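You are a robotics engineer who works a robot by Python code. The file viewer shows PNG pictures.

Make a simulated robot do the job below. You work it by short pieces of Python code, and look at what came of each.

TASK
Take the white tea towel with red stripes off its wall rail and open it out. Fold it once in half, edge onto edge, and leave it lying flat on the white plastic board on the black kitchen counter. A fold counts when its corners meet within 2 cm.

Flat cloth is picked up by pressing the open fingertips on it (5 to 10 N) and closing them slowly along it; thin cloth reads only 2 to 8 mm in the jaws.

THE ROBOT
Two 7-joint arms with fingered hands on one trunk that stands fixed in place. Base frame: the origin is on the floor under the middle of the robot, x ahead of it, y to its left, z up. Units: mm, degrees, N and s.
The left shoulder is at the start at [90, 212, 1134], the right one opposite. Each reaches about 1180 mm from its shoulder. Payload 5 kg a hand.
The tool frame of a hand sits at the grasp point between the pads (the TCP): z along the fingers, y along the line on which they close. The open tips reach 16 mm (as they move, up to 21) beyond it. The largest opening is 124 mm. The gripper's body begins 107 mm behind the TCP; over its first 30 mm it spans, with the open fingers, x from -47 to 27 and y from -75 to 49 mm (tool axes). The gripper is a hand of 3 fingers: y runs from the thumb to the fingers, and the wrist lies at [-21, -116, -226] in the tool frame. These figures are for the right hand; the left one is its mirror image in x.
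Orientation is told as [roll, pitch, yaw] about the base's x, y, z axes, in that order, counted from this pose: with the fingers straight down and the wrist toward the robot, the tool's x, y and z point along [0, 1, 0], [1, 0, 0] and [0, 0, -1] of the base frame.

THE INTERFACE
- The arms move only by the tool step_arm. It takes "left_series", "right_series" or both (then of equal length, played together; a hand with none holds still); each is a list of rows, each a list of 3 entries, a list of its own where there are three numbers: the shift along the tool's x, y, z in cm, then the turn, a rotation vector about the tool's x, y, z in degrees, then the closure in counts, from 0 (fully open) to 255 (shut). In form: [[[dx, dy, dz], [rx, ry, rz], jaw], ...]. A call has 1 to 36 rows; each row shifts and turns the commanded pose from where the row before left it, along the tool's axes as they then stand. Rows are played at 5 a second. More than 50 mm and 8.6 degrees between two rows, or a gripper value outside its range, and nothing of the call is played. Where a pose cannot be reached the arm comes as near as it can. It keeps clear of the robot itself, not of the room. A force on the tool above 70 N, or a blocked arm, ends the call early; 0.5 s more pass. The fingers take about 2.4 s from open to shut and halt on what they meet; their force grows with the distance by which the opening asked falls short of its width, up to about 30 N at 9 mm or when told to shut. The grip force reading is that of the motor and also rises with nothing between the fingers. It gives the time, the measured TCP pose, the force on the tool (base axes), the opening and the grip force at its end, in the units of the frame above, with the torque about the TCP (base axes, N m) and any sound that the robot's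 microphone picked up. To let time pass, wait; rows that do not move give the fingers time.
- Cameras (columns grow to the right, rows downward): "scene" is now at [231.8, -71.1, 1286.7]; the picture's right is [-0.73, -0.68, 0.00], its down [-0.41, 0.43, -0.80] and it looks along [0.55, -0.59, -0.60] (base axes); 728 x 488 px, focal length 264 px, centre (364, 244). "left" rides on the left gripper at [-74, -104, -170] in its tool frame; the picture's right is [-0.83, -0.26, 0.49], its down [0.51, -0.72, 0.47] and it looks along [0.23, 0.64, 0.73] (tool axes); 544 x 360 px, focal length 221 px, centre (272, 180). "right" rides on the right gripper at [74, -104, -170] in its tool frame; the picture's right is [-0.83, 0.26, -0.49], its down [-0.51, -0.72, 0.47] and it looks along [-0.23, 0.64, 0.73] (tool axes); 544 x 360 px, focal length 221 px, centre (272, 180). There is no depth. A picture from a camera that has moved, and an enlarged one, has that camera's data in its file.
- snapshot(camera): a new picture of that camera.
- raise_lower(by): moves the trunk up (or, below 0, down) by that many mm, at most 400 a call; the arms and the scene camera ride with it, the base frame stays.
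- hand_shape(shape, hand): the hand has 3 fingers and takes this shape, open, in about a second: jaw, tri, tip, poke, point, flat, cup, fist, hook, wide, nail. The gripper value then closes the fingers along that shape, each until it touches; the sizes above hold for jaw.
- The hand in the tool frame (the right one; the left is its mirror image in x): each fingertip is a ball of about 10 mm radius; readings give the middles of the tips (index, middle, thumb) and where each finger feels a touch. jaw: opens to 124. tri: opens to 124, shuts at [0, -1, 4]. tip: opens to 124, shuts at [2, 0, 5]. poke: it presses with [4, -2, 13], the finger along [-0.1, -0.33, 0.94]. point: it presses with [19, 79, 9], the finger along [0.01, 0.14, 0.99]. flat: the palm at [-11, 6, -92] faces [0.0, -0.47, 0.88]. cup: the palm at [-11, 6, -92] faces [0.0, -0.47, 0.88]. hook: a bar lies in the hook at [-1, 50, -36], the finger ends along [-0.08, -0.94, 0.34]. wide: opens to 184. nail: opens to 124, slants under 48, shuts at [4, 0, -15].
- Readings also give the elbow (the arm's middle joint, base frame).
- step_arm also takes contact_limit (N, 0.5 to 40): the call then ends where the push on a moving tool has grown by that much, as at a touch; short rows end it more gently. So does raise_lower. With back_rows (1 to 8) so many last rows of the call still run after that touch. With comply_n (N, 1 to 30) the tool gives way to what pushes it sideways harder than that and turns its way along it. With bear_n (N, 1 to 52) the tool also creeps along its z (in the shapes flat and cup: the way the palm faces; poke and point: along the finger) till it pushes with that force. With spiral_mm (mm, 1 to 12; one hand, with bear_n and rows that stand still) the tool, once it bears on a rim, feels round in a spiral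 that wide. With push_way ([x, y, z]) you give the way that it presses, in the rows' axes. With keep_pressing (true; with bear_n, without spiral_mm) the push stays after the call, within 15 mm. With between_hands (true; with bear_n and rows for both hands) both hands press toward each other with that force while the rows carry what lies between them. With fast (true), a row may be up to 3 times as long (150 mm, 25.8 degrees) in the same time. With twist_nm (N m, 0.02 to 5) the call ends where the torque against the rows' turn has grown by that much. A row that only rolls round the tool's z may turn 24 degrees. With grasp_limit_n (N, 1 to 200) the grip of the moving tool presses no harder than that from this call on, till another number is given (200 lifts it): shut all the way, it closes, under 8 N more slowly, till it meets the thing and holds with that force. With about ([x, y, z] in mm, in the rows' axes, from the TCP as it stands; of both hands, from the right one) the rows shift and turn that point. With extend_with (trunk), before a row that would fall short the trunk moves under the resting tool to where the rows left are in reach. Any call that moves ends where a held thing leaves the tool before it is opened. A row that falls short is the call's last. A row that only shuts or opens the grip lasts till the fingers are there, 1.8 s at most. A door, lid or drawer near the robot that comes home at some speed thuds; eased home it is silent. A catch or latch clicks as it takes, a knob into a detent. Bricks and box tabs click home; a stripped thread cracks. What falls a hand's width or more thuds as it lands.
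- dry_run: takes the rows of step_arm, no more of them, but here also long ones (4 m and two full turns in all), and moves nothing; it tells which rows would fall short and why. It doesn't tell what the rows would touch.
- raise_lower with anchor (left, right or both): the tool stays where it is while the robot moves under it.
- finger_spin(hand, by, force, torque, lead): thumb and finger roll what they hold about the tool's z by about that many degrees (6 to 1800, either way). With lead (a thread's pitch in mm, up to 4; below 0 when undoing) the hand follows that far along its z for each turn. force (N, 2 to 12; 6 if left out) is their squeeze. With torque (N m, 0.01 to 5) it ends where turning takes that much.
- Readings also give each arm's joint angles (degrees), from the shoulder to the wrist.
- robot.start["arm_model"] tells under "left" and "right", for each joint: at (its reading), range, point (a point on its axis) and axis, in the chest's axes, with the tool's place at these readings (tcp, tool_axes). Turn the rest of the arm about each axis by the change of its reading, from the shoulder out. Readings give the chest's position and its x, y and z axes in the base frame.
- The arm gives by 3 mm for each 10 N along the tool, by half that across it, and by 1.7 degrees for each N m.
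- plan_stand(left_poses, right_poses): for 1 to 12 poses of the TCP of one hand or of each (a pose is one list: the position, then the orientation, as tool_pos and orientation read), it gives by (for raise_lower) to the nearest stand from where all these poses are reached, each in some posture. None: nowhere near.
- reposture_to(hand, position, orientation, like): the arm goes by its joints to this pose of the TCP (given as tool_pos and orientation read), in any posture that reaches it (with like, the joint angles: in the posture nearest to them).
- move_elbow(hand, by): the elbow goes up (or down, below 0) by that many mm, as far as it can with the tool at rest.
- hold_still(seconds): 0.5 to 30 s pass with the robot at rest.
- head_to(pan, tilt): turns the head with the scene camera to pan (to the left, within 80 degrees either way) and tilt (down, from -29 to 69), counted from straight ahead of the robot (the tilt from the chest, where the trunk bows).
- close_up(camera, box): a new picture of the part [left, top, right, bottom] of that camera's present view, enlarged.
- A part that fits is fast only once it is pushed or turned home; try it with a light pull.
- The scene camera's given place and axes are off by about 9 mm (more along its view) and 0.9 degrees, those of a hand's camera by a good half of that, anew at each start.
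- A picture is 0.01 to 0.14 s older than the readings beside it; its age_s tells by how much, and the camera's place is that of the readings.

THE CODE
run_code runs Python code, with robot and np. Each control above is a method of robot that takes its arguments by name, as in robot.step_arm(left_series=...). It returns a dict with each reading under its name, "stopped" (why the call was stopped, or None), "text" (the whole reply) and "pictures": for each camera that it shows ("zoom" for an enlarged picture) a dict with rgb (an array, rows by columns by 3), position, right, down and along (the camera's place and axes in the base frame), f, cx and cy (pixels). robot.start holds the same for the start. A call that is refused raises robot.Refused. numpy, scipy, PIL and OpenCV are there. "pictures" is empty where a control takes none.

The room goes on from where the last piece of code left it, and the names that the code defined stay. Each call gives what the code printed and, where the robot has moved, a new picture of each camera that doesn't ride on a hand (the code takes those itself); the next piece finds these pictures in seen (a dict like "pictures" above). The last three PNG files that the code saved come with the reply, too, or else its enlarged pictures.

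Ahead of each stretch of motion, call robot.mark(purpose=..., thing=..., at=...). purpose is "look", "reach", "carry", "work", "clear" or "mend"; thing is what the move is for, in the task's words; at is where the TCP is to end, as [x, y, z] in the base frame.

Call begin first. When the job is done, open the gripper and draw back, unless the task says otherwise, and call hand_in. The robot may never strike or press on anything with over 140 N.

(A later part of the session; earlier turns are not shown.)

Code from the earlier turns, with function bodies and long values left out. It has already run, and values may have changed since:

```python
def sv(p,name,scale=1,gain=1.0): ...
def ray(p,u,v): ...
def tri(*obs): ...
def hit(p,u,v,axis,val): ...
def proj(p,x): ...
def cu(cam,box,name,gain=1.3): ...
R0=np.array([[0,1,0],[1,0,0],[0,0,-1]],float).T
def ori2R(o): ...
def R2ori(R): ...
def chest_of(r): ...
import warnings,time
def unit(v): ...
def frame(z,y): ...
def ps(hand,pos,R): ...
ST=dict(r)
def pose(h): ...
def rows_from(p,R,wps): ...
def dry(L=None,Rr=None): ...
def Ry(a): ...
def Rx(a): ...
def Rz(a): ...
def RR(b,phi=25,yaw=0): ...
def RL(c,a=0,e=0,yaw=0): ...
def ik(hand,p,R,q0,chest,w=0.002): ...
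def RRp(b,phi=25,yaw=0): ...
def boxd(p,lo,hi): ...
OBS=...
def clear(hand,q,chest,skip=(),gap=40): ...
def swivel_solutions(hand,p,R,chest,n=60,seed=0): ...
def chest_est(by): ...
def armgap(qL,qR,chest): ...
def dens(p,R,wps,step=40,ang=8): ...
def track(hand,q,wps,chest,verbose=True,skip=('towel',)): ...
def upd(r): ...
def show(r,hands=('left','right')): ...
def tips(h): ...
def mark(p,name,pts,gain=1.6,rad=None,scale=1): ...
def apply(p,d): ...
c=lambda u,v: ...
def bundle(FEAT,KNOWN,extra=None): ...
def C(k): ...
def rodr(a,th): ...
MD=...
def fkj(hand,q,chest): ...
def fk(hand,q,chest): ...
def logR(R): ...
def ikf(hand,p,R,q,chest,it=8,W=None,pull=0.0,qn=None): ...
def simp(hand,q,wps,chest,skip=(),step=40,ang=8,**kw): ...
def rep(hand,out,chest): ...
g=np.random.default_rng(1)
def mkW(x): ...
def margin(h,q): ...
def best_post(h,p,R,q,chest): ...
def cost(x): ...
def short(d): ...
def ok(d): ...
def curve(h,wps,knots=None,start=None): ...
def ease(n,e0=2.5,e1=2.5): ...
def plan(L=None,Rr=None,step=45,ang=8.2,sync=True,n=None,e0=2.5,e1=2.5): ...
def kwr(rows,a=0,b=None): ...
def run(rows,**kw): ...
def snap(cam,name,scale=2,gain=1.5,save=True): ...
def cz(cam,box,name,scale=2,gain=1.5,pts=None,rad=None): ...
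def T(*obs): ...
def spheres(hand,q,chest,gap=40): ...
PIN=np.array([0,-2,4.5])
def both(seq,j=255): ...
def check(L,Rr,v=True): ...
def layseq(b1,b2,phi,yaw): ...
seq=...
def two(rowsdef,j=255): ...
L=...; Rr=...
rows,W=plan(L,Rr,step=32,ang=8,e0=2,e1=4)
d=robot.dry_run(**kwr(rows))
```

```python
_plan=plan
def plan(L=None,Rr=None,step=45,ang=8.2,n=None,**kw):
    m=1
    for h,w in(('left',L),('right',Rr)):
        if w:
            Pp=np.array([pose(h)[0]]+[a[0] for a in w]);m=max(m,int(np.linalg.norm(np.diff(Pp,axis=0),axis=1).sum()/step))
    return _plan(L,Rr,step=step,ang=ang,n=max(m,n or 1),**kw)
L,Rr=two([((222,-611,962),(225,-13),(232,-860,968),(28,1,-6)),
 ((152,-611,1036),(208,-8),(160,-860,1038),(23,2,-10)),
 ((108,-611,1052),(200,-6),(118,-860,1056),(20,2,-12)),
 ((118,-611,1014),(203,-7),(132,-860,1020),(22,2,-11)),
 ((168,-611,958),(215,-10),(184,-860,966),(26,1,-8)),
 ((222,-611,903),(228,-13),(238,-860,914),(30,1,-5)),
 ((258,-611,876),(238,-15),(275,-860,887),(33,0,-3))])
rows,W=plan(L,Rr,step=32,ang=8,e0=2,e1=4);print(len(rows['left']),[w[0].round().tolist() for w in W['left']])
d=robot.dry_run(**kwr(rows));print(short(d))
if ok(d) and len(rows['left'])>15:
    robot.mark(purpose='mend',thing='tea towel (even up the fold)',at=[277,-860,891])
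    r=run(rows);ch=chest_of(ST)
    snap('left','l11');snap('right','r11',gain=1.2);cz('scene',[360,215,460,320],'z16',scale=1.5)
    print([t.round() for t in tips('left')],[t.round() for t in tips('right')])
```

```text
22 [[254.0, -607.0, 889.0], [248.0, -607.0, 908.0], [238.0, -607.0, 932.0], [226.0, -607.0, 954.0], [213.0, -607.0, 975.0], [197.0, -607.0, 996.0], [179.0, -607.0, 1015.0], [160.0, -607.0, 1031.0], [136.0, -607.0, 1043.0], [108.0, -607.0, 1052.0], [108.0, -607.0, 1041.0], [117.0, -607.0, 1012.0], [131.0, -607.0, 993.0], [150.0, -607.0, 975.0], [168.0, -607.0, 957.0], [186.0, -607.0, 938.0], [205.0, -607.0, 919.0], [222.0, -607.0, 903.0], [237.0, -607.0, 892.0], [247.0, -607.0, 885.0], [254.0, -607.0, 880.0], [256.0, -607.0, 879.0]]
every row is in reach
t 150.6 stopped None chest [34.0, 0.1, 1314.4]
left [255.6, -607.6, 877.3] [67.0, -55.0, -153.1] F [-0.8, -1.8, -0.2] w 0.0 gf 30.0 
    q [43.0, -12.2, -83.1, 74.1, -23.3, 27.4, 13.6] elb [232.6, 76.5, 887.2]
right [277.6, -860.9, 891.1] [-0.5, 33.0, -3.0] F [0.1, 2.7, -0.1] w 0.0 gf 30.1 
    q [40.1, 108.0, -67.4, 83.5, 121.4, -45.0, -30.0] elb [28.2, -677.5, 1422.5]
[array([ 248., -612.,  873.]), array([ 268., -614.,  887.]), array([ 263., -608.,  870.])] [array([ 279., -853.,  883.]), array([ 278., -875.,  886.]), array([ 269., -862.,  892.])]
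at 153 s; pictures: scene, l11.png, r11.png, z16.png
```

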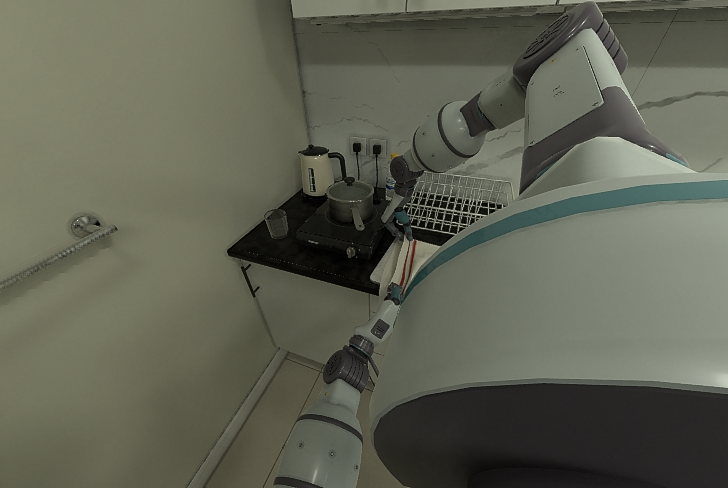

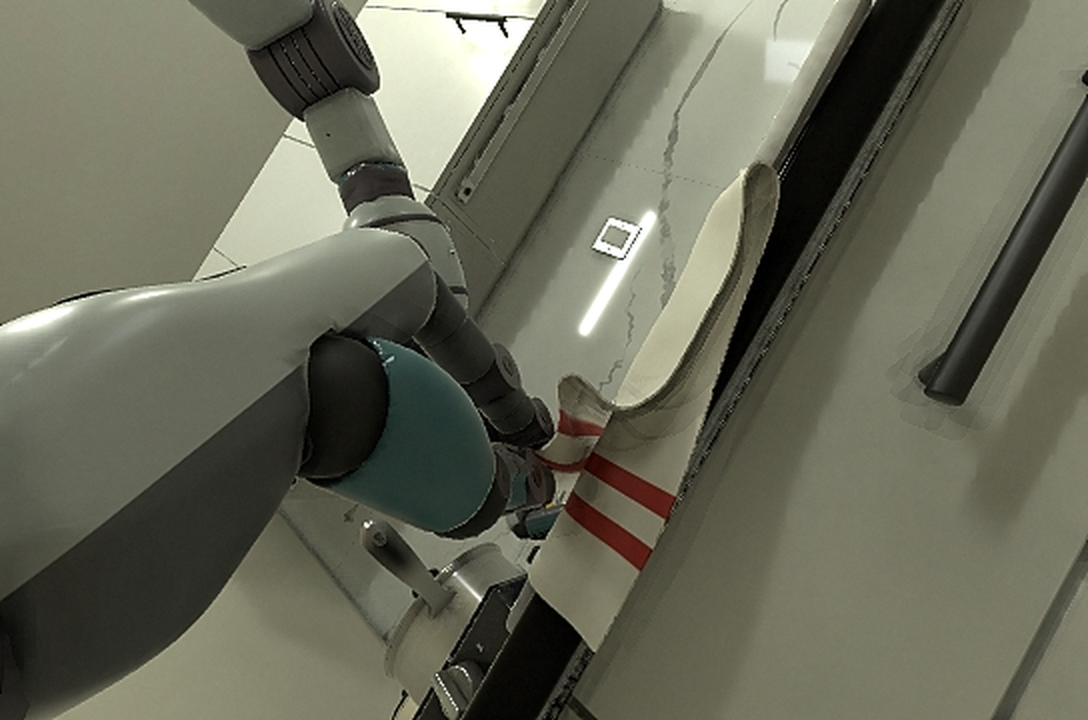

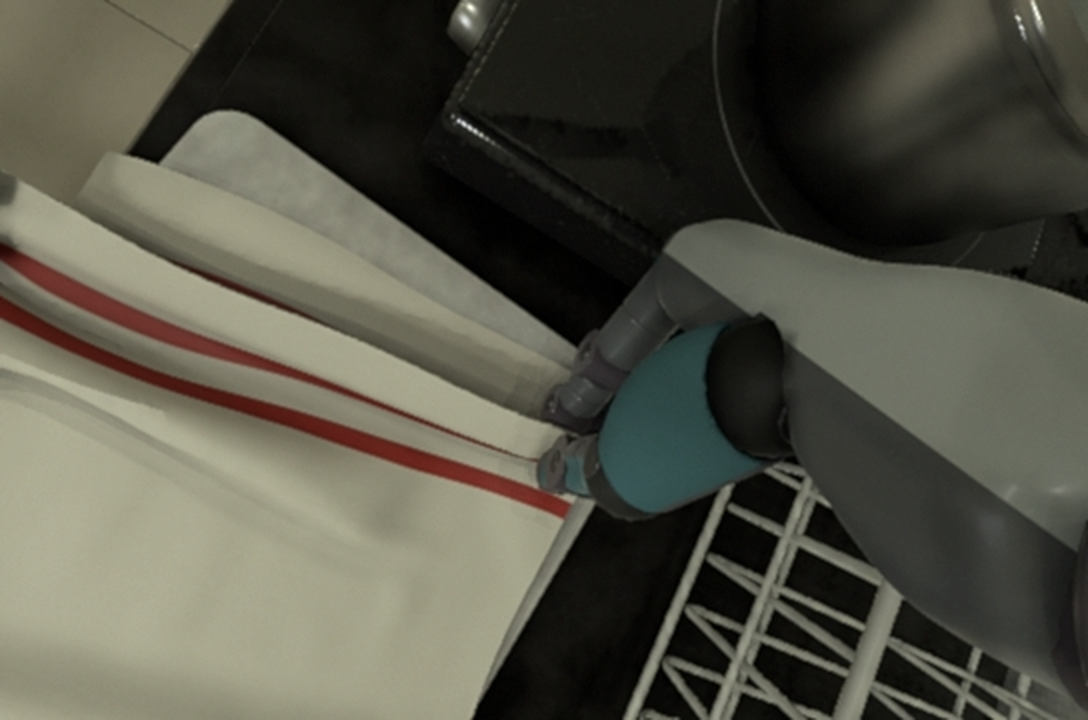

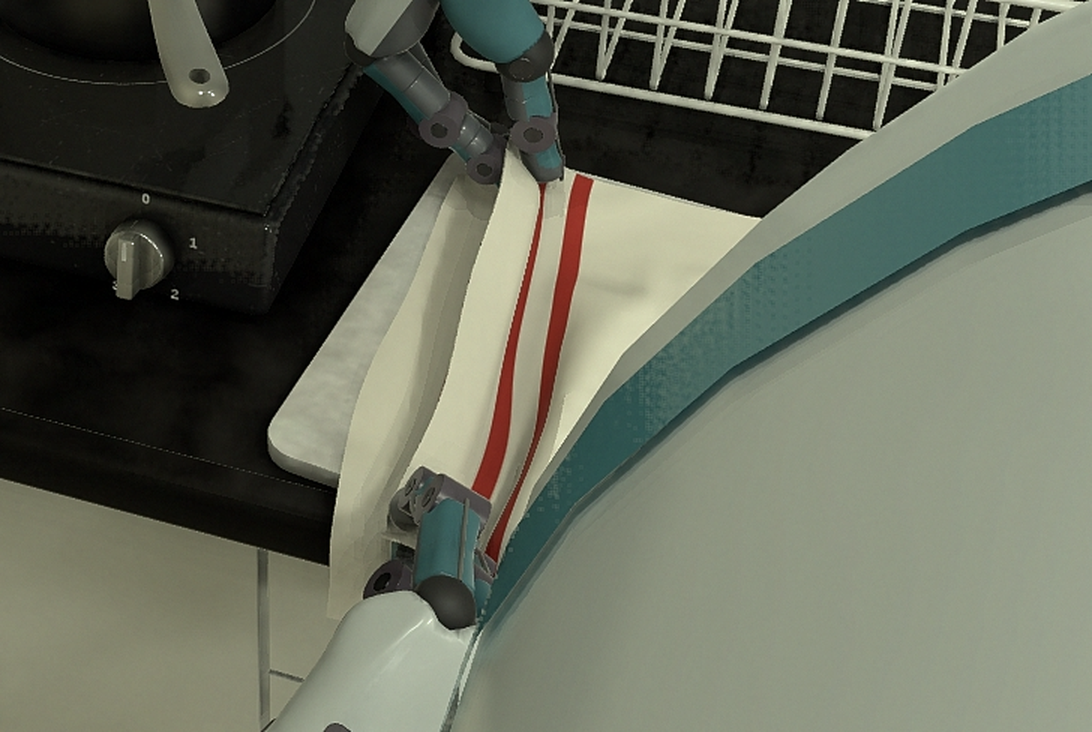

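```python
cz('left',[255,160,375,335],'zl11',gain=1.3)
cz('left',[320,70,410,215],'zl11b',gain=1.3)
print('far top stripe',T(('z16',593/1.5,179/1.5),('r11',565/2,518/2)))
print('B1',T(('l11',591/2,650/2),('z16',327/1.5,617/1.5)),T(('l11',591/2,650/2),('l10',659/2,646/2)))
for yy in (-590,-598,-606):
    top=np.array([hit(C('l11'),u/2,v/2,1,yy) for u,v in[(535,452),(553,445),(560,420),(560,390),(572,375),(590,385),(612,407),(640,402),(670,372),(700,315),(738,255),(745,180),(760,163)]])
    print(yy,np.linalg.norm(np.diff(top,axis=0),axis=1).sum().round(),top[[0,4,6,10,12]].round().tolist(),hit(C('l11'),777/2,180/2,1,yy))
```

```text
far top stripe (array([ 247. , -885.4,  871.9]), [1.9, 1.9])
B1 (array([ 304.3, -608. ,  812.7]), [0.6, 0.6]) (array([ 303.2, -605.8,  812.1]), [0.6, 0.6])
-590 191.0 [[249.0, -590.0, 869.0], [212.0, -590.0, 872.0], [216.0, -590.0, 849.0], [138.0, -590.0, 835.0], [97.0, -590.0, 846.0]] [ 102.9 -590.   836.1]
-598 200.0 [[250.0, -598.0, 872.0], [212.0, -598.0, 875.0], [216.0, -598.0, 852.0], [134.0, -598.0, 837.0], [91.0, -598.0, 848.0]] [  97.5 -598.   838.2]
-606 208.0 [[252.0, -606.0, 876.0], [212.0, -606.0, 879.0], [216.0, -606.0, 854.0], [130.0, -606.0, 839.0], [86.0, -606.0, 851.0]] [  92.1 -606.   840.3]
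at 157 s; pictures: zl11.png, zl11b.png
```

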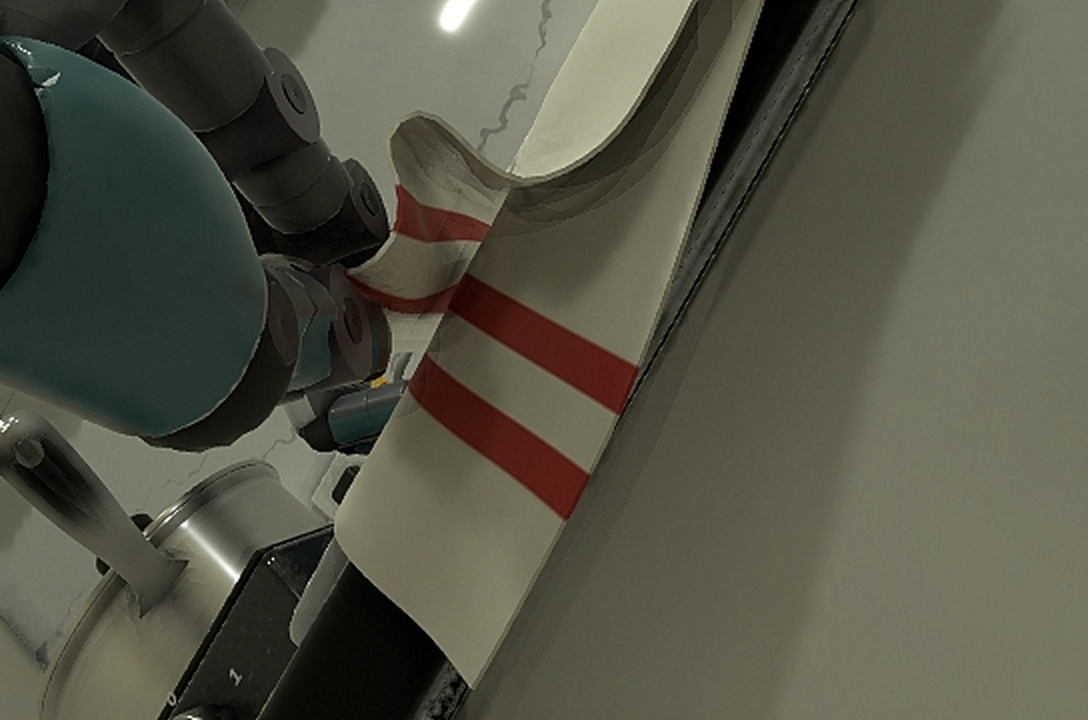

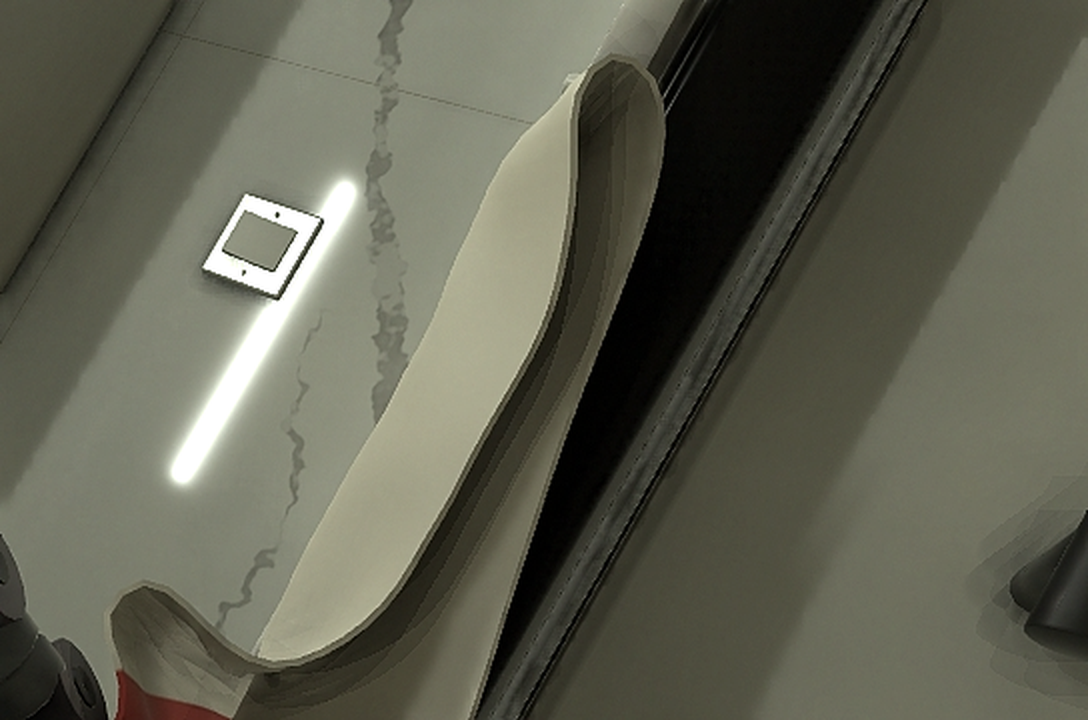

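```python
L,Rr=two([((215,-613,962),(224,-13),(233,-860,966),(28,1,-5)),
 ((140,-617,1030),(205,-8),(168,-863,1032),(23,2,-8)),
 ((72,-620,1046),(190,-4),(112,-864,1054),(19,2,-11)),
 ((14,-621,1022),(180,0),(66,-864,1046),(16,2,-14)),
 ((62,-620,1032),(188,-3),(102,-864,1042),(19,2,-11)),
 ((120,-618,1000),(203,-7),(150,-864,1012),(23,2,-8)),
 ((174,-615,953),(216,-10),(196,-862,962),(27,1,-6)),
 ((225,-612,902),(229,-13),(242,-860,911),(31,1,-4)),
 ((260,-610,875),(240,-15),(278,-859,886),(34,0,-3))])
rows,W=plan(L,Rr,step=34,ang=8,e0=2,e1=4);print(len(rows['left']),[w[0].round().tolist() for w in W['left']])
print([round(np.linalg.norm(a[0]+a[1]@PIN-b[0]-b[1]@PIN)) for a,b in zip(W['left'],W['right'])])
d=robot.dry_run(**kwr(rows));print(short(d))
if ok(d) and len(rows['left'])>15:
    robot.mark(purpose='mend',thing='tea towel (even up the fold)',at=[280,-859,890])
    r=run(rows);ch=chest_of(ST)
    snap('left','l12');snap('right','r12',gain=1.2);cz('scene',[360,215,460,320],'z17',scale=1.5)
    print([t.round() for t in tips('left')],[t.round() for t in tips('right')])
```

```text
29 [[252.0, -608.0, 887.0], [244.0, -608.0, 908.0], [233.0, -608.0, 932.0], [219.0, -609.0, 955.0], [205.0, -609.0, 975.0], [188.0, -610.0, 994.0], [169.0, -611.0, 1012.0], [149.0, -612.0, 1026.0], [129.0, -613.0, 1034.0], [109.0, -614.0, 1041.0], [88.0, -615.0, 1045.0], [65.0, -616.0, 1046.0], [34.0, -616.0, 1034.0], [13.0, -616.0, 1022.0], [29.0, -616.0, 1027.0], [60.0, -616.0, 1032.0], [80.0, -615.0, 1028.0], [97.0, -615.0, 1017.0], [114.0, -614.0, 1004.0], [133.0, -613.0, 990.0], [152.0, -612.0, 973.0], [172.0, -611.0, 955.0], [191.0, -610.0, 936.0], [209.0, -609.0, 917.0], [226.0, -608.0, 902.0], [240.0, -607.0, 890.0], [250.0, -607.0, 883.0], [256.0, -606.0, 879.0], [258.0, -606.0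, 878.0]]
[250, 249, 249, 248, 247, 247, 247, 248, 248, 247, 247, 247, 248, 250, 249, 247, 247, 248, 248, 248, 248, 248, 248, 248, 249, 249, 250, 250, 250]
every row is in reach
t 168.2 stopped None chest [32.4, -0.4, 1314.7]
left [260.1, -605.5, 877.4] [66.7, -57.0, -152.5] F [0.0, -2.7, 0.7] w 0.0 gf 30.0 
    q [42.5, -12.1, -82.7, 73.9, -21.2, 28.1, 12.8] elb [233.4, 78.3, 881.9]
right [284.2, -860.3, 887.7] [0.2, 33.9, -2.9] F [0.2, 2.6, -0.4] w 0.0 gf 30.5 
    q [41.5, 106.5, -67.1, 82.3, 119.6, -47.5, -28.8] elb [28.2, -678.7, 1409.3]
[array([ 252., -610.,  875.]), array([ 273., -612.,  887.]), array([ 268., -607.,  872.])] [array([ 286., -852.,  880.]), array([ 285., -874.,  882.]), array([ 275., -861.,  889.])]
at 170 s; pictures: scene, l12.png, r12.png, z17.png
```

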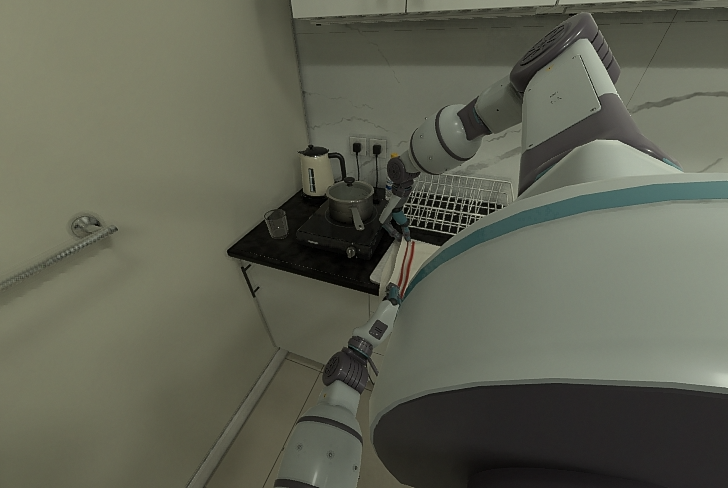

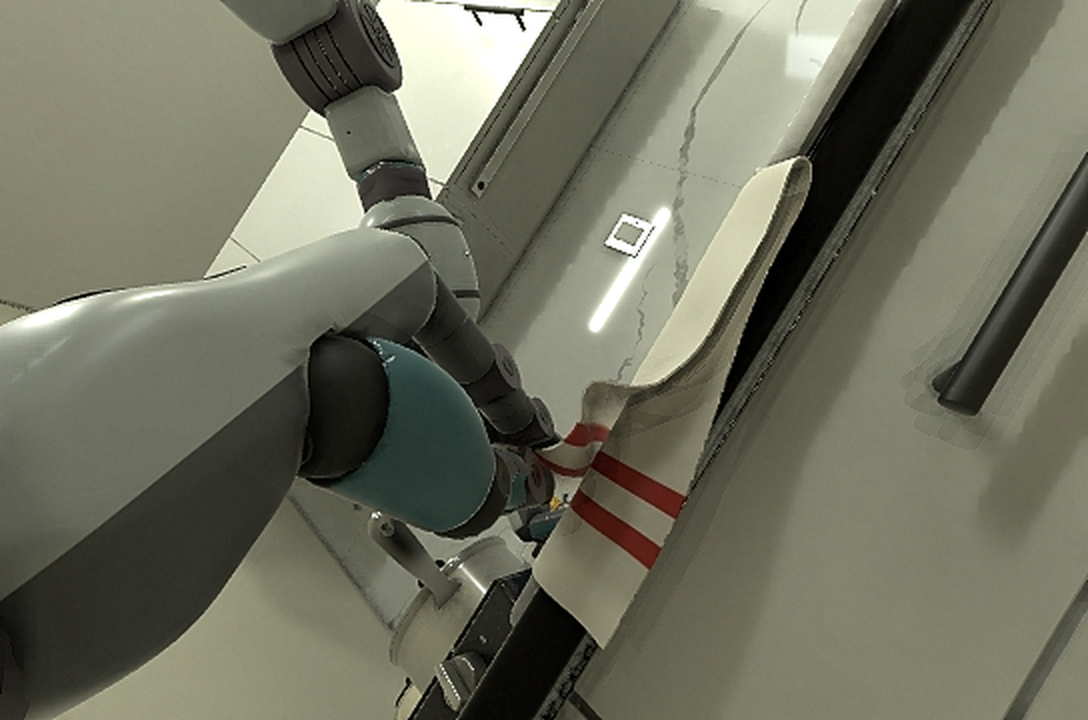

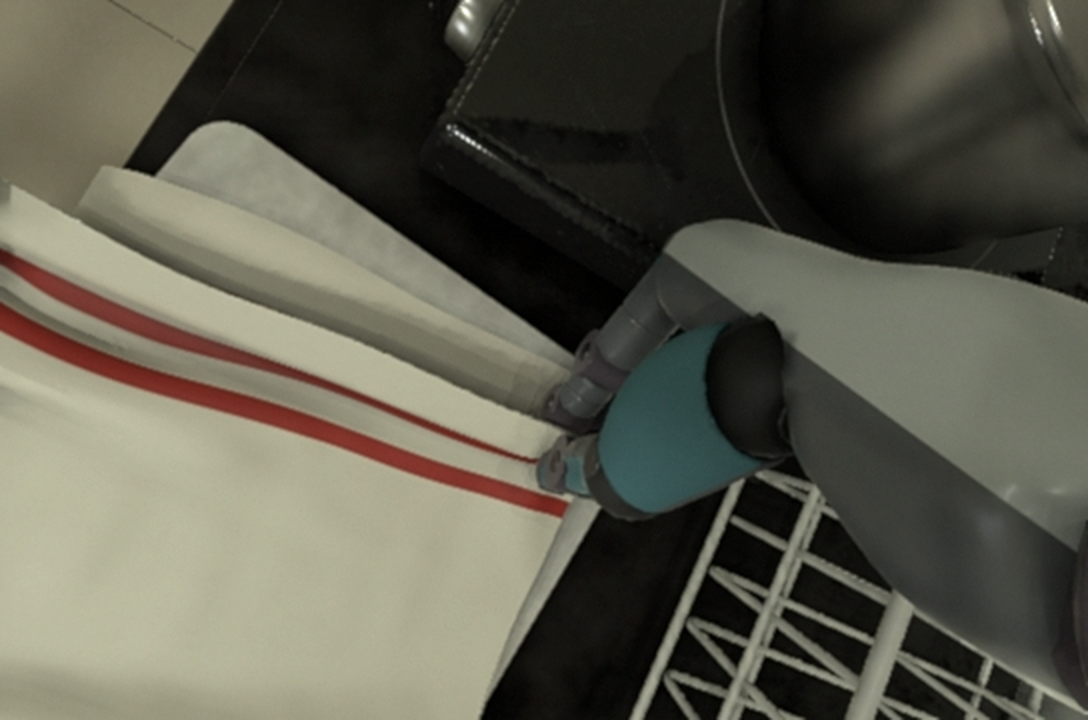

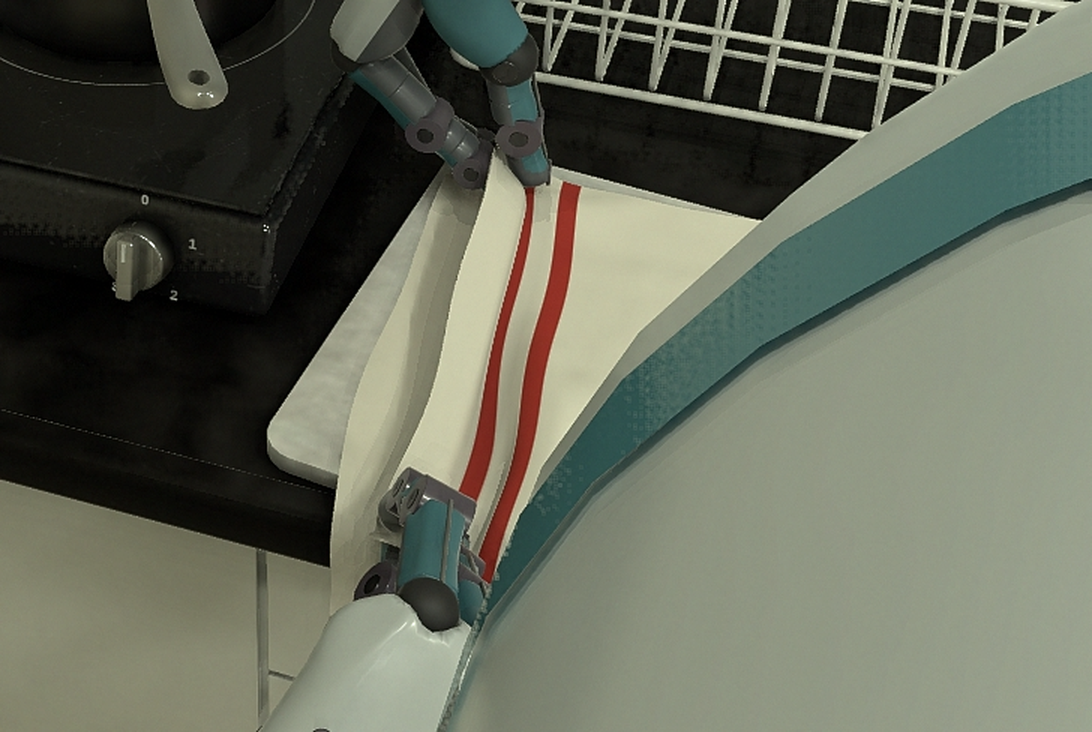

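```python
cz('left',[255,160,375,335],'zl12',gain=1.3)
cz('left',[320,65,420,215],'zl12b',gain=1.3)
print('far top stripe',T(('z17',581/1.5,186/1.5),('r12',563/2,519/2)))
print('near top stripe',T(('z17',492/1.5,575/1.5),('l12',585/2,423/2)))
for yy in (-590,-598,-606):
    top=np.array([hit(C('l12'),u/2,v/2,1,yy) for u,v in[(535,452),(560,443),(580,422),(583,395),(598,381),(630,390),(660,381),(700,347),(740,283),(772,225),(790,170),(802,156)]])
    print(yy,np.linalg.norm(np.diff(top,axis=0),axis=1).sum().round(),top[[0,2,4,6,9,11]].round().tolist(),hit(C('l12'),810/2,175/2,1,yy))
print('B1',hit(C('l12'),601/2,648/2,1,-608))
```

```text
far top stripe (array([ 251.3, -882.6,  869.3]), [2.5, 2.5])
near top stripe (array([ 232. , -610.3,  866.1]), [1.9, 1.9])
-590 181.0 [[251.0, -590.0, 871.0], [230.0, -590.0, 860.0], [211.0, -590.0, 863.0], [198.0, -590.0, 840.0], [123.0, -590.0, 835.0], [91.0, -590.0, 839.0]] [  98.5 -590.   832.1]
-598 189.0 [[253.0, -598.0, 874.0], [230.0, -598.0, 864.0], [211.0, -598.0, 866.0], [198.0, -598.0, 843.0], [118.0, -598.0, 837.0], [86.0, -598.0, 841.0]] [  93. -598.  834.]
-606 197.0 [[254.0, -606.0, 878.0], [231.0, -606.0, 867.0], [210.0, -606.0, 870.0], [197.0, -606.0, 845.0], [114.0, -606.0, 839.0], [80.0, -606.0, 843.0]] [  87.5 -606.   835.9]
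B1 [ 301.2 -608.   810. ]
at 170 s; pictures: zl12.png, zl12b.png
```

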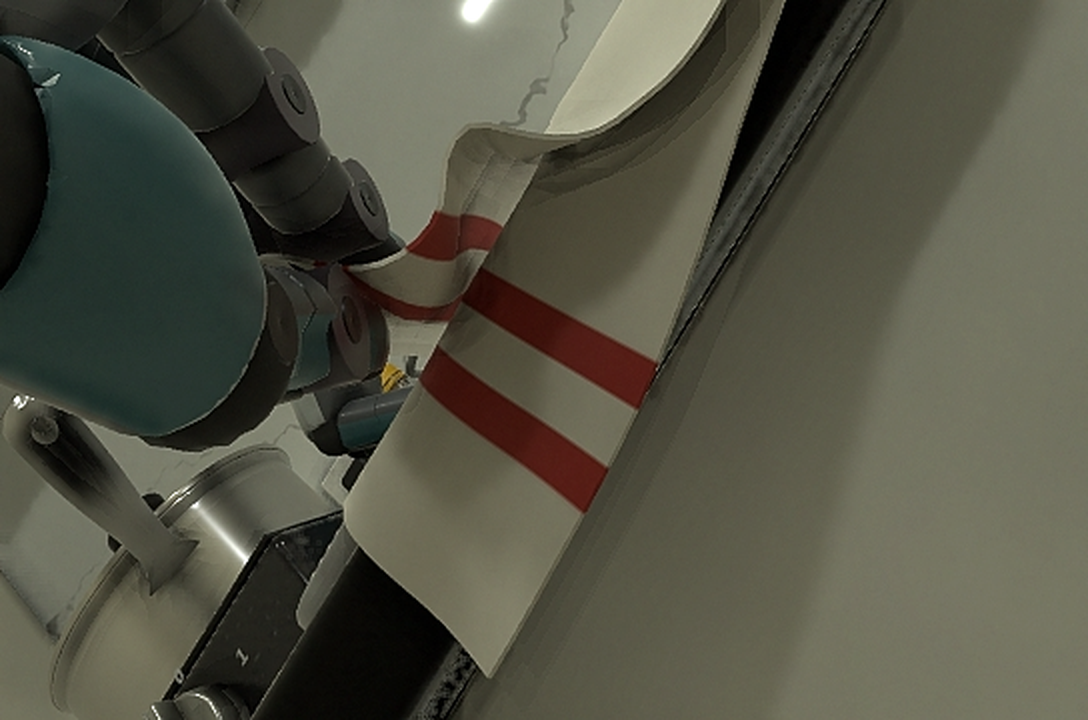

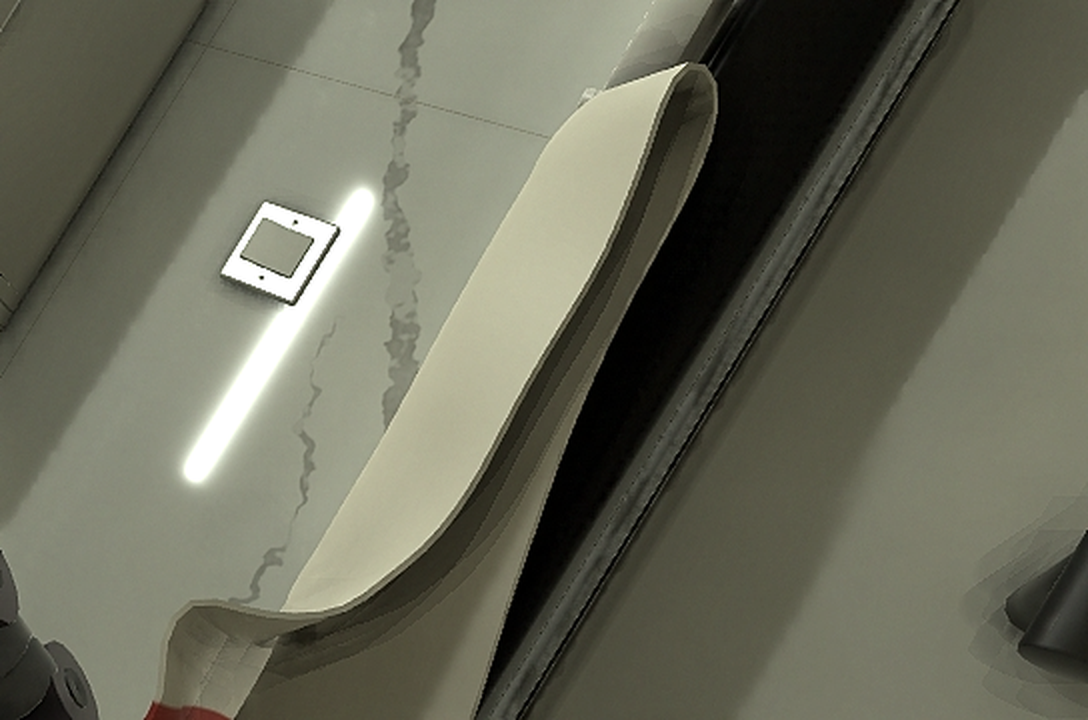

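```python
OBS['counter']=([-1500,-1300,819],[900,-629,850]);OBS['cupboard']=([-1500,-1300,0],[900,-648,820]);OBS['board']=([-46,-912,850],[180,-612,861]);OBS['board2']=([180,-912,850],[355,-632,861]);OBS['hob']=([377,-1070,850],[668,-740,914])
def RF(g,yaw=0): return Rz(-90+yaw)@Ry(-g)@R0     # right hand pointing to -y, g from straight down
def RB(rho,yaw=-57): return Rx(rho)@Rz(yaw)@RL(0)  # left hand along -x, fingers behind the strip
print(RF(80).round(2));print(RB(20).round(2))
ch=chest_of(ST);qL=np.array(ST['left_joint angles']);qR=np.array(ST['right_joint angles'])
# left: release, roll, pre-grasp, scoop, lift, lay
WL=[([266,-560,872],RL(225,-10),190),([290,-545,850],Rz(-15)@RL(140,0),180),([305,-555,820],Rz(-35)@RL(70,0),170),([300,-585,800],RB(20),170),
    ([272,-604,803],RB(20),170),([272,-596,848],RB(35),170),([283,-612,850],RB(35),255),
    ([290,-620,960],Rz(-25)@RL(80,-10),255),([295,-660,1080],RL(140,-15),255),([298,-675,1145],RL(165,-18),255),([180,-662,1000],RL(160,-10),255),([35,-648,885],RL(145,-5),255)]
o=simp('left',qL,WL,ch);rep('left',o,ch);print(short(dry(WL)))
qLg=[a for a in o if a['last']][6]['q']
for gam in (60,75,90):
    sols=swivel_solutions('right',[105,-590,845],RF(gam),ch,n=40);S=sorted([(fk('right',q,ch)[2][3].round().tolist(),q.round().tolist(),margin('right',q).min().round(),armgap(qLg,q,ch)[0]) for q in sols])
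    print(gam)
    for s_ in S[::3]:print('   ',s_)
```

```text
[[ 1.    0.    0.  ]
 [ 0.   -0.17 -0.98]
 [ 0.    0.98 -0.17]]
[[ 0.    0.54 -0.84]
 [ 0.34 -0.79 -0.51]
 [-0.94 -0.29 -0.19]]
   l [ 266. -560.  872.] [ 46.  -7. -84.  77. -26.  35.   7.] err 0 elb [259. 116. 886.] (38, 'counter', 14)
   l [ 290. -545.  850.] [ 73. -11. -99.  77. -61.  42. -20.] err 0 elb [ 418.   89. 1024.] (57, 'board2', 15)
   l [ 305. -555.  820.] [  79.  -12. -110.   81.  -98.   20.  -50.] err 0 elb [ 440.   82. 1058.] (54, 'counter', 15)
   l [ 300. -585.  800.] [  58.  -15.  -88.   62.  -74.   32. -159.] err 0 elb [330.  51. 952.] (15, 'counter', 15)
   l [ 272. -604.  803.] [  58.  -17.  -90.   62.  -75.   29. -157.] err 0 elb [323.  36. 953.] (4, 'cupboard', 15)
   l [ 272. -596.  848.] [  77.  -18. -103.   72.  -87.   27. -117.] err 0 elb [ 416.   28. 1056.] (-10, 'counter', 15)
   l [ 283. -612.  850.] [  76.  -20. -101.   68.  -84.   29. -121.] err 0 elb [ 407.   13. 1055.] (-7, 'counter', 15)
   l [ 290. -620.  960.] [  86.  -17. -105.   85. -103.   18.  -22.] err 0 elb [ 455.   39. 1115.] (-5, 'board2', 15)
   l [ 295. -660. 1080.] [  69.  -20.  -84.   90. -120.   32.   42.] err 0 elb [ 381.   13. 1021.] (67, 'board2', 18)
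   l [ 298. -675. 1145.] [  69.  -23.  -80.   89. -113.   28.   59.] err 0 elb [ 377.   -8. 1032.] (98, 'pothandle', 15)
   l [ 180. -662. 1000.] [  63.  -21.  -94.   88. -110.   22.   48.] err 0 elb [344.   8. 987.] (107, 'board', 18)
   l [  35. -648.  885.] [  50.  -22. -106.   87. -136.   26.   50.] err 0 elb [256.   1. 928.] (-4, 'board', 18)
every row is in reach
60
    ([-324.0, -255.0, 1011.0], [-36.0, 4.0, 16.0, 128.0, -84.0, -82.0, 107.0], np.float64(16.0), 130)
    ([-312.0, -391.0, 1050.0], [-39.0, 22.0, 6.0, 128.0, -76.0, -101.0, 110.0], np.float64(14.0), 130)
    ([-286.0, -457.0, 1070.0], [-40.0, 31.0, 1.0, 128.0, -71.0, -111.0, 113.0], np.float64(4.0), 130)
    ([382.0, -44.0, 1004.0], [71.0, -23.0, 145.0, 128.0, -83.0, 51.0, 65.0], np.float64(0.0), -71)
    ([396.0, -63.0, 1010.0], [73.0, -21.0, 147.0, 128.0, -85.0, 55.0, 65.0], np.float64(0.0), -91)
    ([396.0, -63.0, 1010.0], [73.0, -21.0, 147.0, 128.0, 95.0, -55.0, -115.0], np.float64(0.0), -91)
    ([396.0, -63.0, 1010.0], [73.0, -21.0, 147.0, 128.0, 95.0, -55.0, -115.0], np.float64(0.0), -91)
75
    ([-305.0, -277.0, 993.0], [-33.0, 7.0, 12.0, 118.0, 82.0, 91.0, -66.0], np.float64(24.0), 130)
    ([-302.0, -341.0, 1010.0], [-34.0, 15.0, 7.0, 118.0, 86.0, 100.0, -67.0], np.float64(15.0), 130)
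    ([-295.0, -204.0, 976.0], [-30.0, -2.0, 19.0, 118.0, 76.0, 81.0, -64.0], np.float64(21.0), 130)
    ([-271.0, -442.0, 1037.0], [-35.0, 29.0, -2.0, 118.0, -86.0, -115.0, 113.0], np.float64(0.0), 130)
    ([355.0, -45.0, 976.0], [66.0, -23.0, 142.0, 118.0, 118.0, -60.0, -132.0], np.float64(0.0), -37)
    ([379.0, -75.0, 986.0], [70.0, -19.0, 147.0, 118.0, -66.0, 65.0, 51.0], np.float64(0.0), -64)
    ([379.0, -75.0, 986.0], [70.0, -19.0, 147.0, 118.0, 114.0, -65.0, -129.0], np.float64(0.0), -64)
90
    ([-281.0, -294.0, 971.0], [-29.0, 9.0, 12.0, 108.0, -110.0, -100.0, 118.0], np.float64(15.0), 130)
    ([-279.0, -331.0, 981.0], [-29.0, 14.0, 8.0, 108.0, 73.0, 105.0, -63.0], np.float64(10.0), 130)
    ([-275.0, -242.0, 958.0], [-27.0, 2.0, 17.0, 108.0, 65.0, 93.0, -59.0], np.float64(22.0), 130)
    ([-263.0, -194.0, 946.0], [-25.0, -4.0, 22.0, 108.0, -119.0, -87.0, 124.0], np.float64(19.0), 130)
    ([311.0, -48.0, 940.0], [59.0, -23.0, 136.0, 108.0, -44.0, 70.0, 36.0], np.float64(0.0), 17)
    ([343.0, -82.0, 950.0], [63.0, -18.0, 142.0, 108.0, -50.0, 75.0, 40.0], np.float64(5.0), -14)
    ([354.0, -95.0, 955.0], [64.0, -17.0, 145.0, 108.0, 128.0, -77.0, -138.0], np.float64(2.0), -22)
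at 170 s; pictures: scene
```

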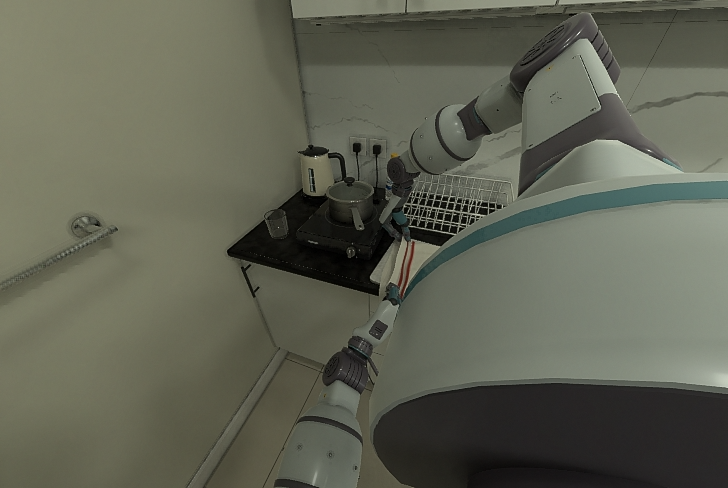

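```python
pR,RRc=pose('right')
WRrel=[(pR+[2,0,9],RRc,208),(pR+[12,0,36],RR(24,0,-4),190),(pR+[8,10,85],RR(18,0,-8),170)]
o=simp('right',qR,WRrel,ch);rep('right',o,ch);q1=o[-1]['q']
qLp=[a for a in simp('left',qL,WL,ch) if a['last']][3]['q']
def jpath(q1,q2,v=False):
    out=[]
    for s in np.linspace(0,1,21):
        q=q1+(q2-q1)*s;t,R,pts=fk('right',q,ch);c=clear('right',q,ch,gap=45);ga=armgap(qLp,q,ch);out.append((t,c,ga))
        if v and round(s*20)%2==0:print('    ',t.round(),R[:,2].round(2),pts[3].round(),c,ga)
    T_=np.array([a[0] for a in out]);return min(a[1] for a in out[1:]),min(a[2] for a in out),round(np.linalg.norm(np.diff(T_,axis=0),axis=1).sum())
for pos,gam,yw in [([105,-560,845],78,8),([105,-545,870],75,8),([100,-545,900],70,15)]:
  for seed in ([-33,7,12,118,82,91,-66],[-35,20,5,118,88,103,-67],[-33,7,12,118,-98,-89,114],[-35,20,5,118,-85,-103,113]):
    q2,e1,e2=ikf('right',np.array(pos,float),RF(gam,yw),np.array(seed,float),ch,it=30)
    print(pos,q2.round(),round(e1),jpath(q1,q2))
q2=ikf('right',np.array([105,-560,845.]),RF(78,8),np.array([-35,20,5,118,88,103,-67.]),ch,it=30)[0];jpath(q1,q2,True)
print()
q2=ikf('right',np.array([105,-560,845.]),RF(78,8),np.array([-35,20,5,118,-85,-103,113.]),ch,it=30)[0];jpath(q1,q2,True)
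```

```text
r [ 286. -860.  897.] [ 42. 107. -66.  83. 119. -48. -28.] err 0 elb [  25. -679. 1414.] (9, 'board2', 16)
   r [ 296. -860.  924.] [ 47. 112. -72.  87. 127. -40. -34.] err 0 elb [  -5. -669. 1441.] (15, 'hob', 18)
   r [ 292. -850.  973.] [ 51. 118. -75.  93. 131. -35. -33.] err 0 elb [ -41. -651. 1479.] (25, 'pothandle', 18)
[105, -560, 845] [-36.   8.   9. 117.  76.  92. -60.] 0 ((-60, 'pothandle', 9), (-62, 12, 9), 1165)
[105, -560, 845] [-37.  20.   1. 117.  82. 104. -62.] 0 ((-65, 'pothandle', 12), (-65, 12, 11), 1081)
[105, -560, 845] [ -36.    7.    9.  117. -105.  -91.  120.] 0 ((-81, 'cupboard', 16), (-62, 12, 9), 932)
[105, -560, 845] [ -37.   21.   -0.  117.  -98. -105.  118.] 0 ((-96, 'cupboard', 16), (-47, 17, 9), 813)
[105, -545, 870] [-39.   7.   8. 124.  77.  90. -63.] 0 ((-57, 'pothandle', 9), (-62, 9, 12), 1190)
[105, -545, 870] [-40.  19.   0. 124.  83. 103. -66.] 0 ((-61, 'pothandle', 12), (-61, 12, 11), 1102)
[105, -545, 870] [ -39.    7.    8.  124. -103.  -89.  117.] 0 ((-76, 'cupboard', 16), (-52, 11, 10), 975)
[105, -545, 870] [ -40.   21.   -0.  124.  -96. -104.  114.] 0 ((-79, 'cupboard', 16), (-48, 17, 9), 848)
[100, -545, 900] [-47.  10.   9. 131.  81.  84. -61.] 0 ((-50, 'pothandle', 12), (-61, 11, 11), 1197)
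[100, -545, 900] [-48.  23.   2. 131.  86.  98. -62.] 0 ((-58, 'pothandle', 12), (-63, 12, 11), 1106)
[100, -545, 900] [-47.   9.   9. 131. -99. -84. 119.] 0 ((-62, 'cupboard', 16), (-46, 18, 12), 1013)
[100, -545, 900] [ -48.   24.    1.  131.  -93. -100.  117.] 0 ((-73, 'cupboard', 16), (-37, 17, 9), 881)
     [ 292. -850.  973.] [-0.31  0.04 -0.95] [ -41. -651. 1479.] (25, 'pothandle', 18) (248, 0, 19)
     [ 398. -787.  884.] [-0.18 -0.06 -0.98] [  19. -677. 1422.] (-65, 'pothandle', 12) (182, 18, 15)
     [ 476. -695.  804.] [ 0.01 -0.07 -1.  ] [  60. -690. 1350.] (-44, 'pothandle', 9) (104, 18, 17)
     [ 526. -593.  746.] [ 0.21 -0.02 -0.98] [  76. -690. 1269.] (-17, 'counter', 12) (7, 12, 13)
     [ 550. -503.  717.] [ 0.42  0.03 -0.91] [  68. -676. 1188.] (15, 'board2', 9) (-45, 12, 11)
     [ 551. -443.  713.] [ 0.6   0.02 -0.8 ] [  36. -651. 1114.] (29, 'board', 7) (-44, 17, 9)
     [ 528. -425.  725.] [ 0.74 -0.09 -0.67] [ -17. -613. 1054.] (44, 'board', 7) (-30, 11, 12)
     [ 475. -445.  744.] [ 0.78 -0.29 -0.56] [ -85. -565. 1013.] (80, 'board', 5) (-30, 11, 12)
     [ 385. -489.  766.] [ 0.69 -0.56 -0.46] [-161. -509.  996.] (108, 'counter', 16) (-29, 12, 16)
     [ 259. -535.  797.] [ 0.47 -0.81 -0.35] [-238. -444. 1003.] (62, 'counter', 16) (4, 14, 15)
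     [ 105. -560.  845.] [ 0.14 -0.97 -0.21] [-308. -374. 1034.] (31, 'board', 16) (155, 14, 14)

     [ 292. -850.  973.] [-0.31  0.04 -0.95] [ -41. -651. 1479.] (25, 'pothandle', 18) (248, 0, 19)
     [ 298. -788.  875.] [-0.55 -0.04 -0.84] [  19. -677. 1423.] (-16, 'board2', 16) (154, 15, 15)
     [ 293. -739.  788.] [-0.67 -0.18 -0.72] [  59. -690. 1352.] (-69, 'cupboard', 15) (94, 15, 18)
     [ 291. -696.  711.] [-0.69 -0.33 -0.65] [  76. -690. 1272.] (-75, 'cupboard', 16) (12, 18, 12)
     [ 295. -652.  647.] [-0.63 -0.45 -0.64] [  68. -677. 1192.] (-34, 'cupboard', 16) (-43, 18, 11)
     [ 300. -608.  604.] [-0.52 -0.52 -0.68] [  36. -652. 1118.] (7, 'cupboard', 16) (-47, 17, 9)
     [ 300. -574.  588.] [-0.39 -0.56 -0.73] [ -16. -616. 1058.] (37, 'cupboard', 16) (27, 17, 8)
     [ 286. -558.  605.] [-0.24 -0.61 -0.75] [ -83. -570. 1018.] (50, 'cupboard', 16) (63, 12, 12)
     [ 249. -561.  655.] [-0.08 -0.71 -0.7 ] [-158. -515. 1000.] (48, 'cupboard', 16) (59, 16, 18)
     [ 186. -569.  737.] [ 0.05 -0.85 -0.52] [-235. -452. 1006.] (19, 'handles', 16) (58, 14, 18)
     [ 105. -560.  845.] [ 0.14 -0.97 -0.21] [-305. -383. 1036.] (31, 'board', 16) (155, 14, 14)
at 170 s; pictures: none, as the robot has not moved
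```

```python
def tailR(gam,yw):
    return [([105,-606,835],RF(gam,yw),170),([105,-612,858],RF(gam,yw),255),([150,-660,965],RF(gam*0.7,yw*0.7+20),255),([235,-790,1090],RF(gam*0.3,yw*0.3+50),255),([300,-868,1150],RR(-3,0,-15),255),([165,-852,1005],RR(-5,0,-15),255),([22,-836,888],RR(-10,0,-15),255)]
for gam in (45,55,65):
  for yw in (10,25,40):
    W=WRrel+[([200,-730,1000],RF(10,55+yw*0.3),170),([110,-620,930],RF(gam*0.6,25+yw*0.7),170),([100,-565,850],RF(gam,yw),170)]
    o=simp('right',qR,W+tailR(gam,yw),ch);k=[a for a in o if a['last']]
    print(gam,yw,k[5]['q'].round(),fk('right',k[5]['q'],ch)[2][3].round(),[round(a['e']) for a in k],short(dry(None,W+tailR(gam,yw)))[:110])
```

```text
45 10 [  78.   99. -147.  142.  159.  115.  -17.] [ -13. -687. 1313.] [0, 0, 0, 0, 13, 87, 63, 54, 17, 0, 0, 0, 0] right hand would fall short: row 5, 6, 7, 8, 9, 10 (row 5: joint 4 at its end (1 is at the shoulder); short by
45 25 [  69.   97. -147.  139.  142.  115.  -19.] [   3. -689. 1310.] [0, 0, 0, 0, 0, 67, 44, 34, 0, 0, 0, 0, 0] right hand would fall short: row 6, 7, 8 (row 6: joint 3, 6 at its end (1 is at the shoulder); short by 36.0 m
45 40 [  98.  147. -147.  138.  117.   52.  -45.] [-337. -489. 1362.] [0, 0, 0, 0, 0, 120, 104, 84, 0, 0, 0, 0, 0] right hand would fall short: row 6, 7, 8 (row 6: joint 3, 6 at its end (1 is at the shoulder); short by 23.0 m
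55 10 [  79.  102. -147.  140.  154.  115.  -20.] [ -32. -684. 1324.] [0, 0, 0, 0, 4, 137, 113, 103, 7, 0, 0, 0, 0] right hand would fall short: row 5, 6, 7, 8, 9 (row 5: joint 4 at its end (1 is at the shoulder); short by 21.
55 25 [  70.   99. -147.  138.  138.  115.  -21.] [ -12. -688. 1321.] [0, 0, 0, 0, 0, 115, 94, 82, 0, 0, 0, 0, 0] right hand would fall short: row 6, 7, 8, 9 (row 6: joint 3, 6 at its end (1 is at the shoulder); short by 56.
55 40 [  99.  147. -147.  136.  109.   55.  -41.] [-337. -489. 1358.] [0, 0, 0, 0, 0, 160, 144, 123, 0, 0, 0, 0, 0] right hand would fall short: row 6, 7, 8 (row 6: joint 3, 6 at its end (1 is at the shoulder); short by 46.0 m
65 10 [  80.  105. -147.  139.  148.  115.  -25.] [ -55. -679. 1335.] [0, 0, 0, 0, 0, 186, 163, 152, 0, 0, 0, 0, 0] right hand would fall short: row 6, 7, 8, 9 (row 6: joint 3, 4, 6 at its end (1 is at the shoulder); short by 
65 25 [ 103.  147. -147.  140.  121.   69.  -52.] [-340. -489. 1325.] [0, 0, 0, 0, 1, 217, 200, 179, 0, 0, 0, 0, 0] right hand would fall short: row 6, 7, 8, 9 (row 6: joint 3, 6 at its end (1 is at the shoulder); short by 72.
65 40 [ 100.  147. -147.  134.  101.   59.  -36.] [-338. -489. 1350.] [0, 0, 0, 0, 0, 199, 182, 162, 0, 0, 0, 0, 0] right hand would fall short: row 6, 7, 8, 9 (row 6: joint 3, 6 at its end (1 is at the shoulder); short by 64.
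at 170 s; pictures: scene
```

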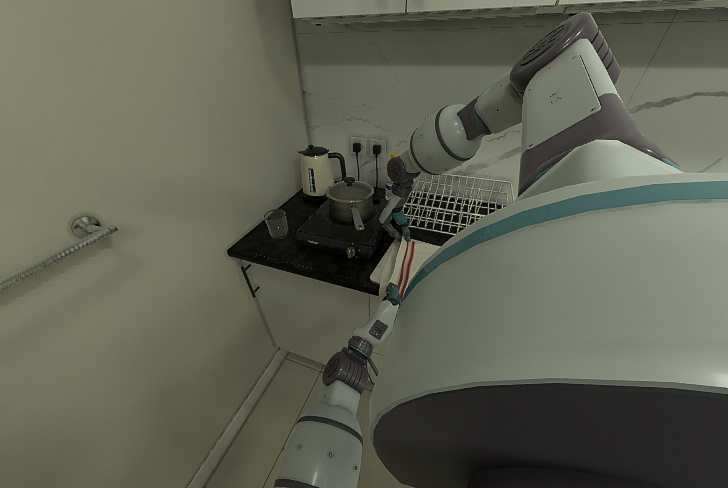

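```python
qLhold=qL
def jeval(q1,q2,qLs,n=13):
    T_=[];cm=(1e9,);gm=1e9
    for s in np.linspace(0,1,n):
        q=q1+(q2-q1)*s;T_.append(fk('right',q,ch)[0]);cm=min(cm,clear('right',q,ch,gap=45))
        gm=min(gm,*[armgap(a,q,ch)[0] for a in qLs])
    T_=np.array(T_);d=unit(T_[-1]-T_[0]);dev=np.linalg.norm((T_-T_[0])-np.outer((T_-T_[0])@d,d),axis=1).max()
    return cm,gm,np.linalg.norm(np.diff(T_,axis=0),axis=1).sum(),dev,min(T_[0,2],T_[-1,2])-T_[:,2].min()
Rpre=RF(70,8);ppre=np.array([105,-560,850.])
def evalx(x,v=False):
    W1=WRrel[:2]+[(x[0:3],RR(*x[3:6]),170)]
    o=simp('right',qR,W1,ch,step=60,ang=12);q1=o[-1]['q'];q2=np.clip(x[6:13],MD['right']['rg'][:,0]+3,MD['right']['rg'][:,1]-3)
    cm,gm,ln,dev,sink=jeval(q1,q2,[qLp])
    o2=simp('right',q2,[(ppre,Rpre,170)],ch,step=60,ang=12);t2,R2_,_=fk('right',q2,ch)
    e=max(a['e'] for a in o+o2);c1=min(a['c'][0] for a in o[3:]) if len(o)>3 else 50;c2=min(a['c'][0] for a in o2[:-1]) if len(o2)>1 else 50
    ang=np.degrees(np.linalg.norm(logR(R2_.T@Rpre)))+np.degrees(np.linalg.norm(logR(WRrel[1][1].T@W1[-1][1])))
    tot=np.linalg.norm(x[0:3]-WRrel[1][0])+ln+np.linalg.norm(t2-ppre)
    c=tot+1.5*ang+0.7*np.abs(q2-q1).max()+10*max(0,70-cm[0])+10*max(0,70-gm)+10*max(0,dev-120)+10*max(0,sink-20)+20*e+10*max(0,25-c1)+10*max(0,30-c2)
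    if v:print(round(c),'via',x[:6].round(),'q1',q1.round(),'q2',q2.round(),'t2',t2.round(),cm,gm,round(ln),round(dev),round(sink),'tot',round(tot),'e',round(e),c1,c2,'qend',o2[-1]['q'].round())
    return c
sols=[];t0=time.time()
for seed in ([200,-760,1100,0,0,-20,-40,45,30,115,80,-30,-50],[120,-700,1080,-10,0,-30,-45,40,10,120,80,30,-50],[200,-780,1150,0,0,-20,-30,50,50,110,60,-70,-40]):
    x=np.array(seed,float);best=evalx(x);sg=np.array([30,30,30,8,8,10,8,8,10,6,12,12,12.]);t0=time.time()
    while time.time()-t0<28:
        y=x+sg*g.normal(size=13)*(g.random(13)<0.4)*g.choice([0.3,1,2]);cy=evalx(y)
        if cy<best:x,best=y,cy
    sols.append(x);evalx(x,True)
```

```text
1573 via [ 274. -731. 1142.    7.   -7.   -7.] q1 [ 63. 137. -72. 112. 141. -40. -33.] q2 [-43.  94.  44. 114. 102. -42. -53.] t2 [ 557. -444.  934.] (71, 'pothandle', 16) 86 510 67 0 tot 1238 e 0 26 38 qend [-28. -23.  32. 123.  62.  54. -52.]
1542 via [ 125. -672. 1084.  -17.   18.  -14.] q1 [  20.  147. -104.  140.  105.   62.  -10.] q2 [-60.  57.   5. 125.  67.  24. -60.] t2 [ 187. -372.  712.] (74, 'board', 14) 83 674 104 0 tot 1223 e 0 71 42 qend [-38.   1.  13. 123.  79.  80. -62.]
1583 via [ 221. -756. 1151.    0.    3.  -28.] q1 [ 68. 147. -77. 122. 108. -26.   6.] q2 [-32.  85.  45. 124.  79. -77. -73.] t2 [ 485. -544.  994.] (79, 'pothandle', 15) 72 514 63 0 tot 1181 e 0 51 35 qend [-28. -23.  32. 123.  62.  54. -52.]
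at 170 s; pictures: none, as the robot has not moved
```

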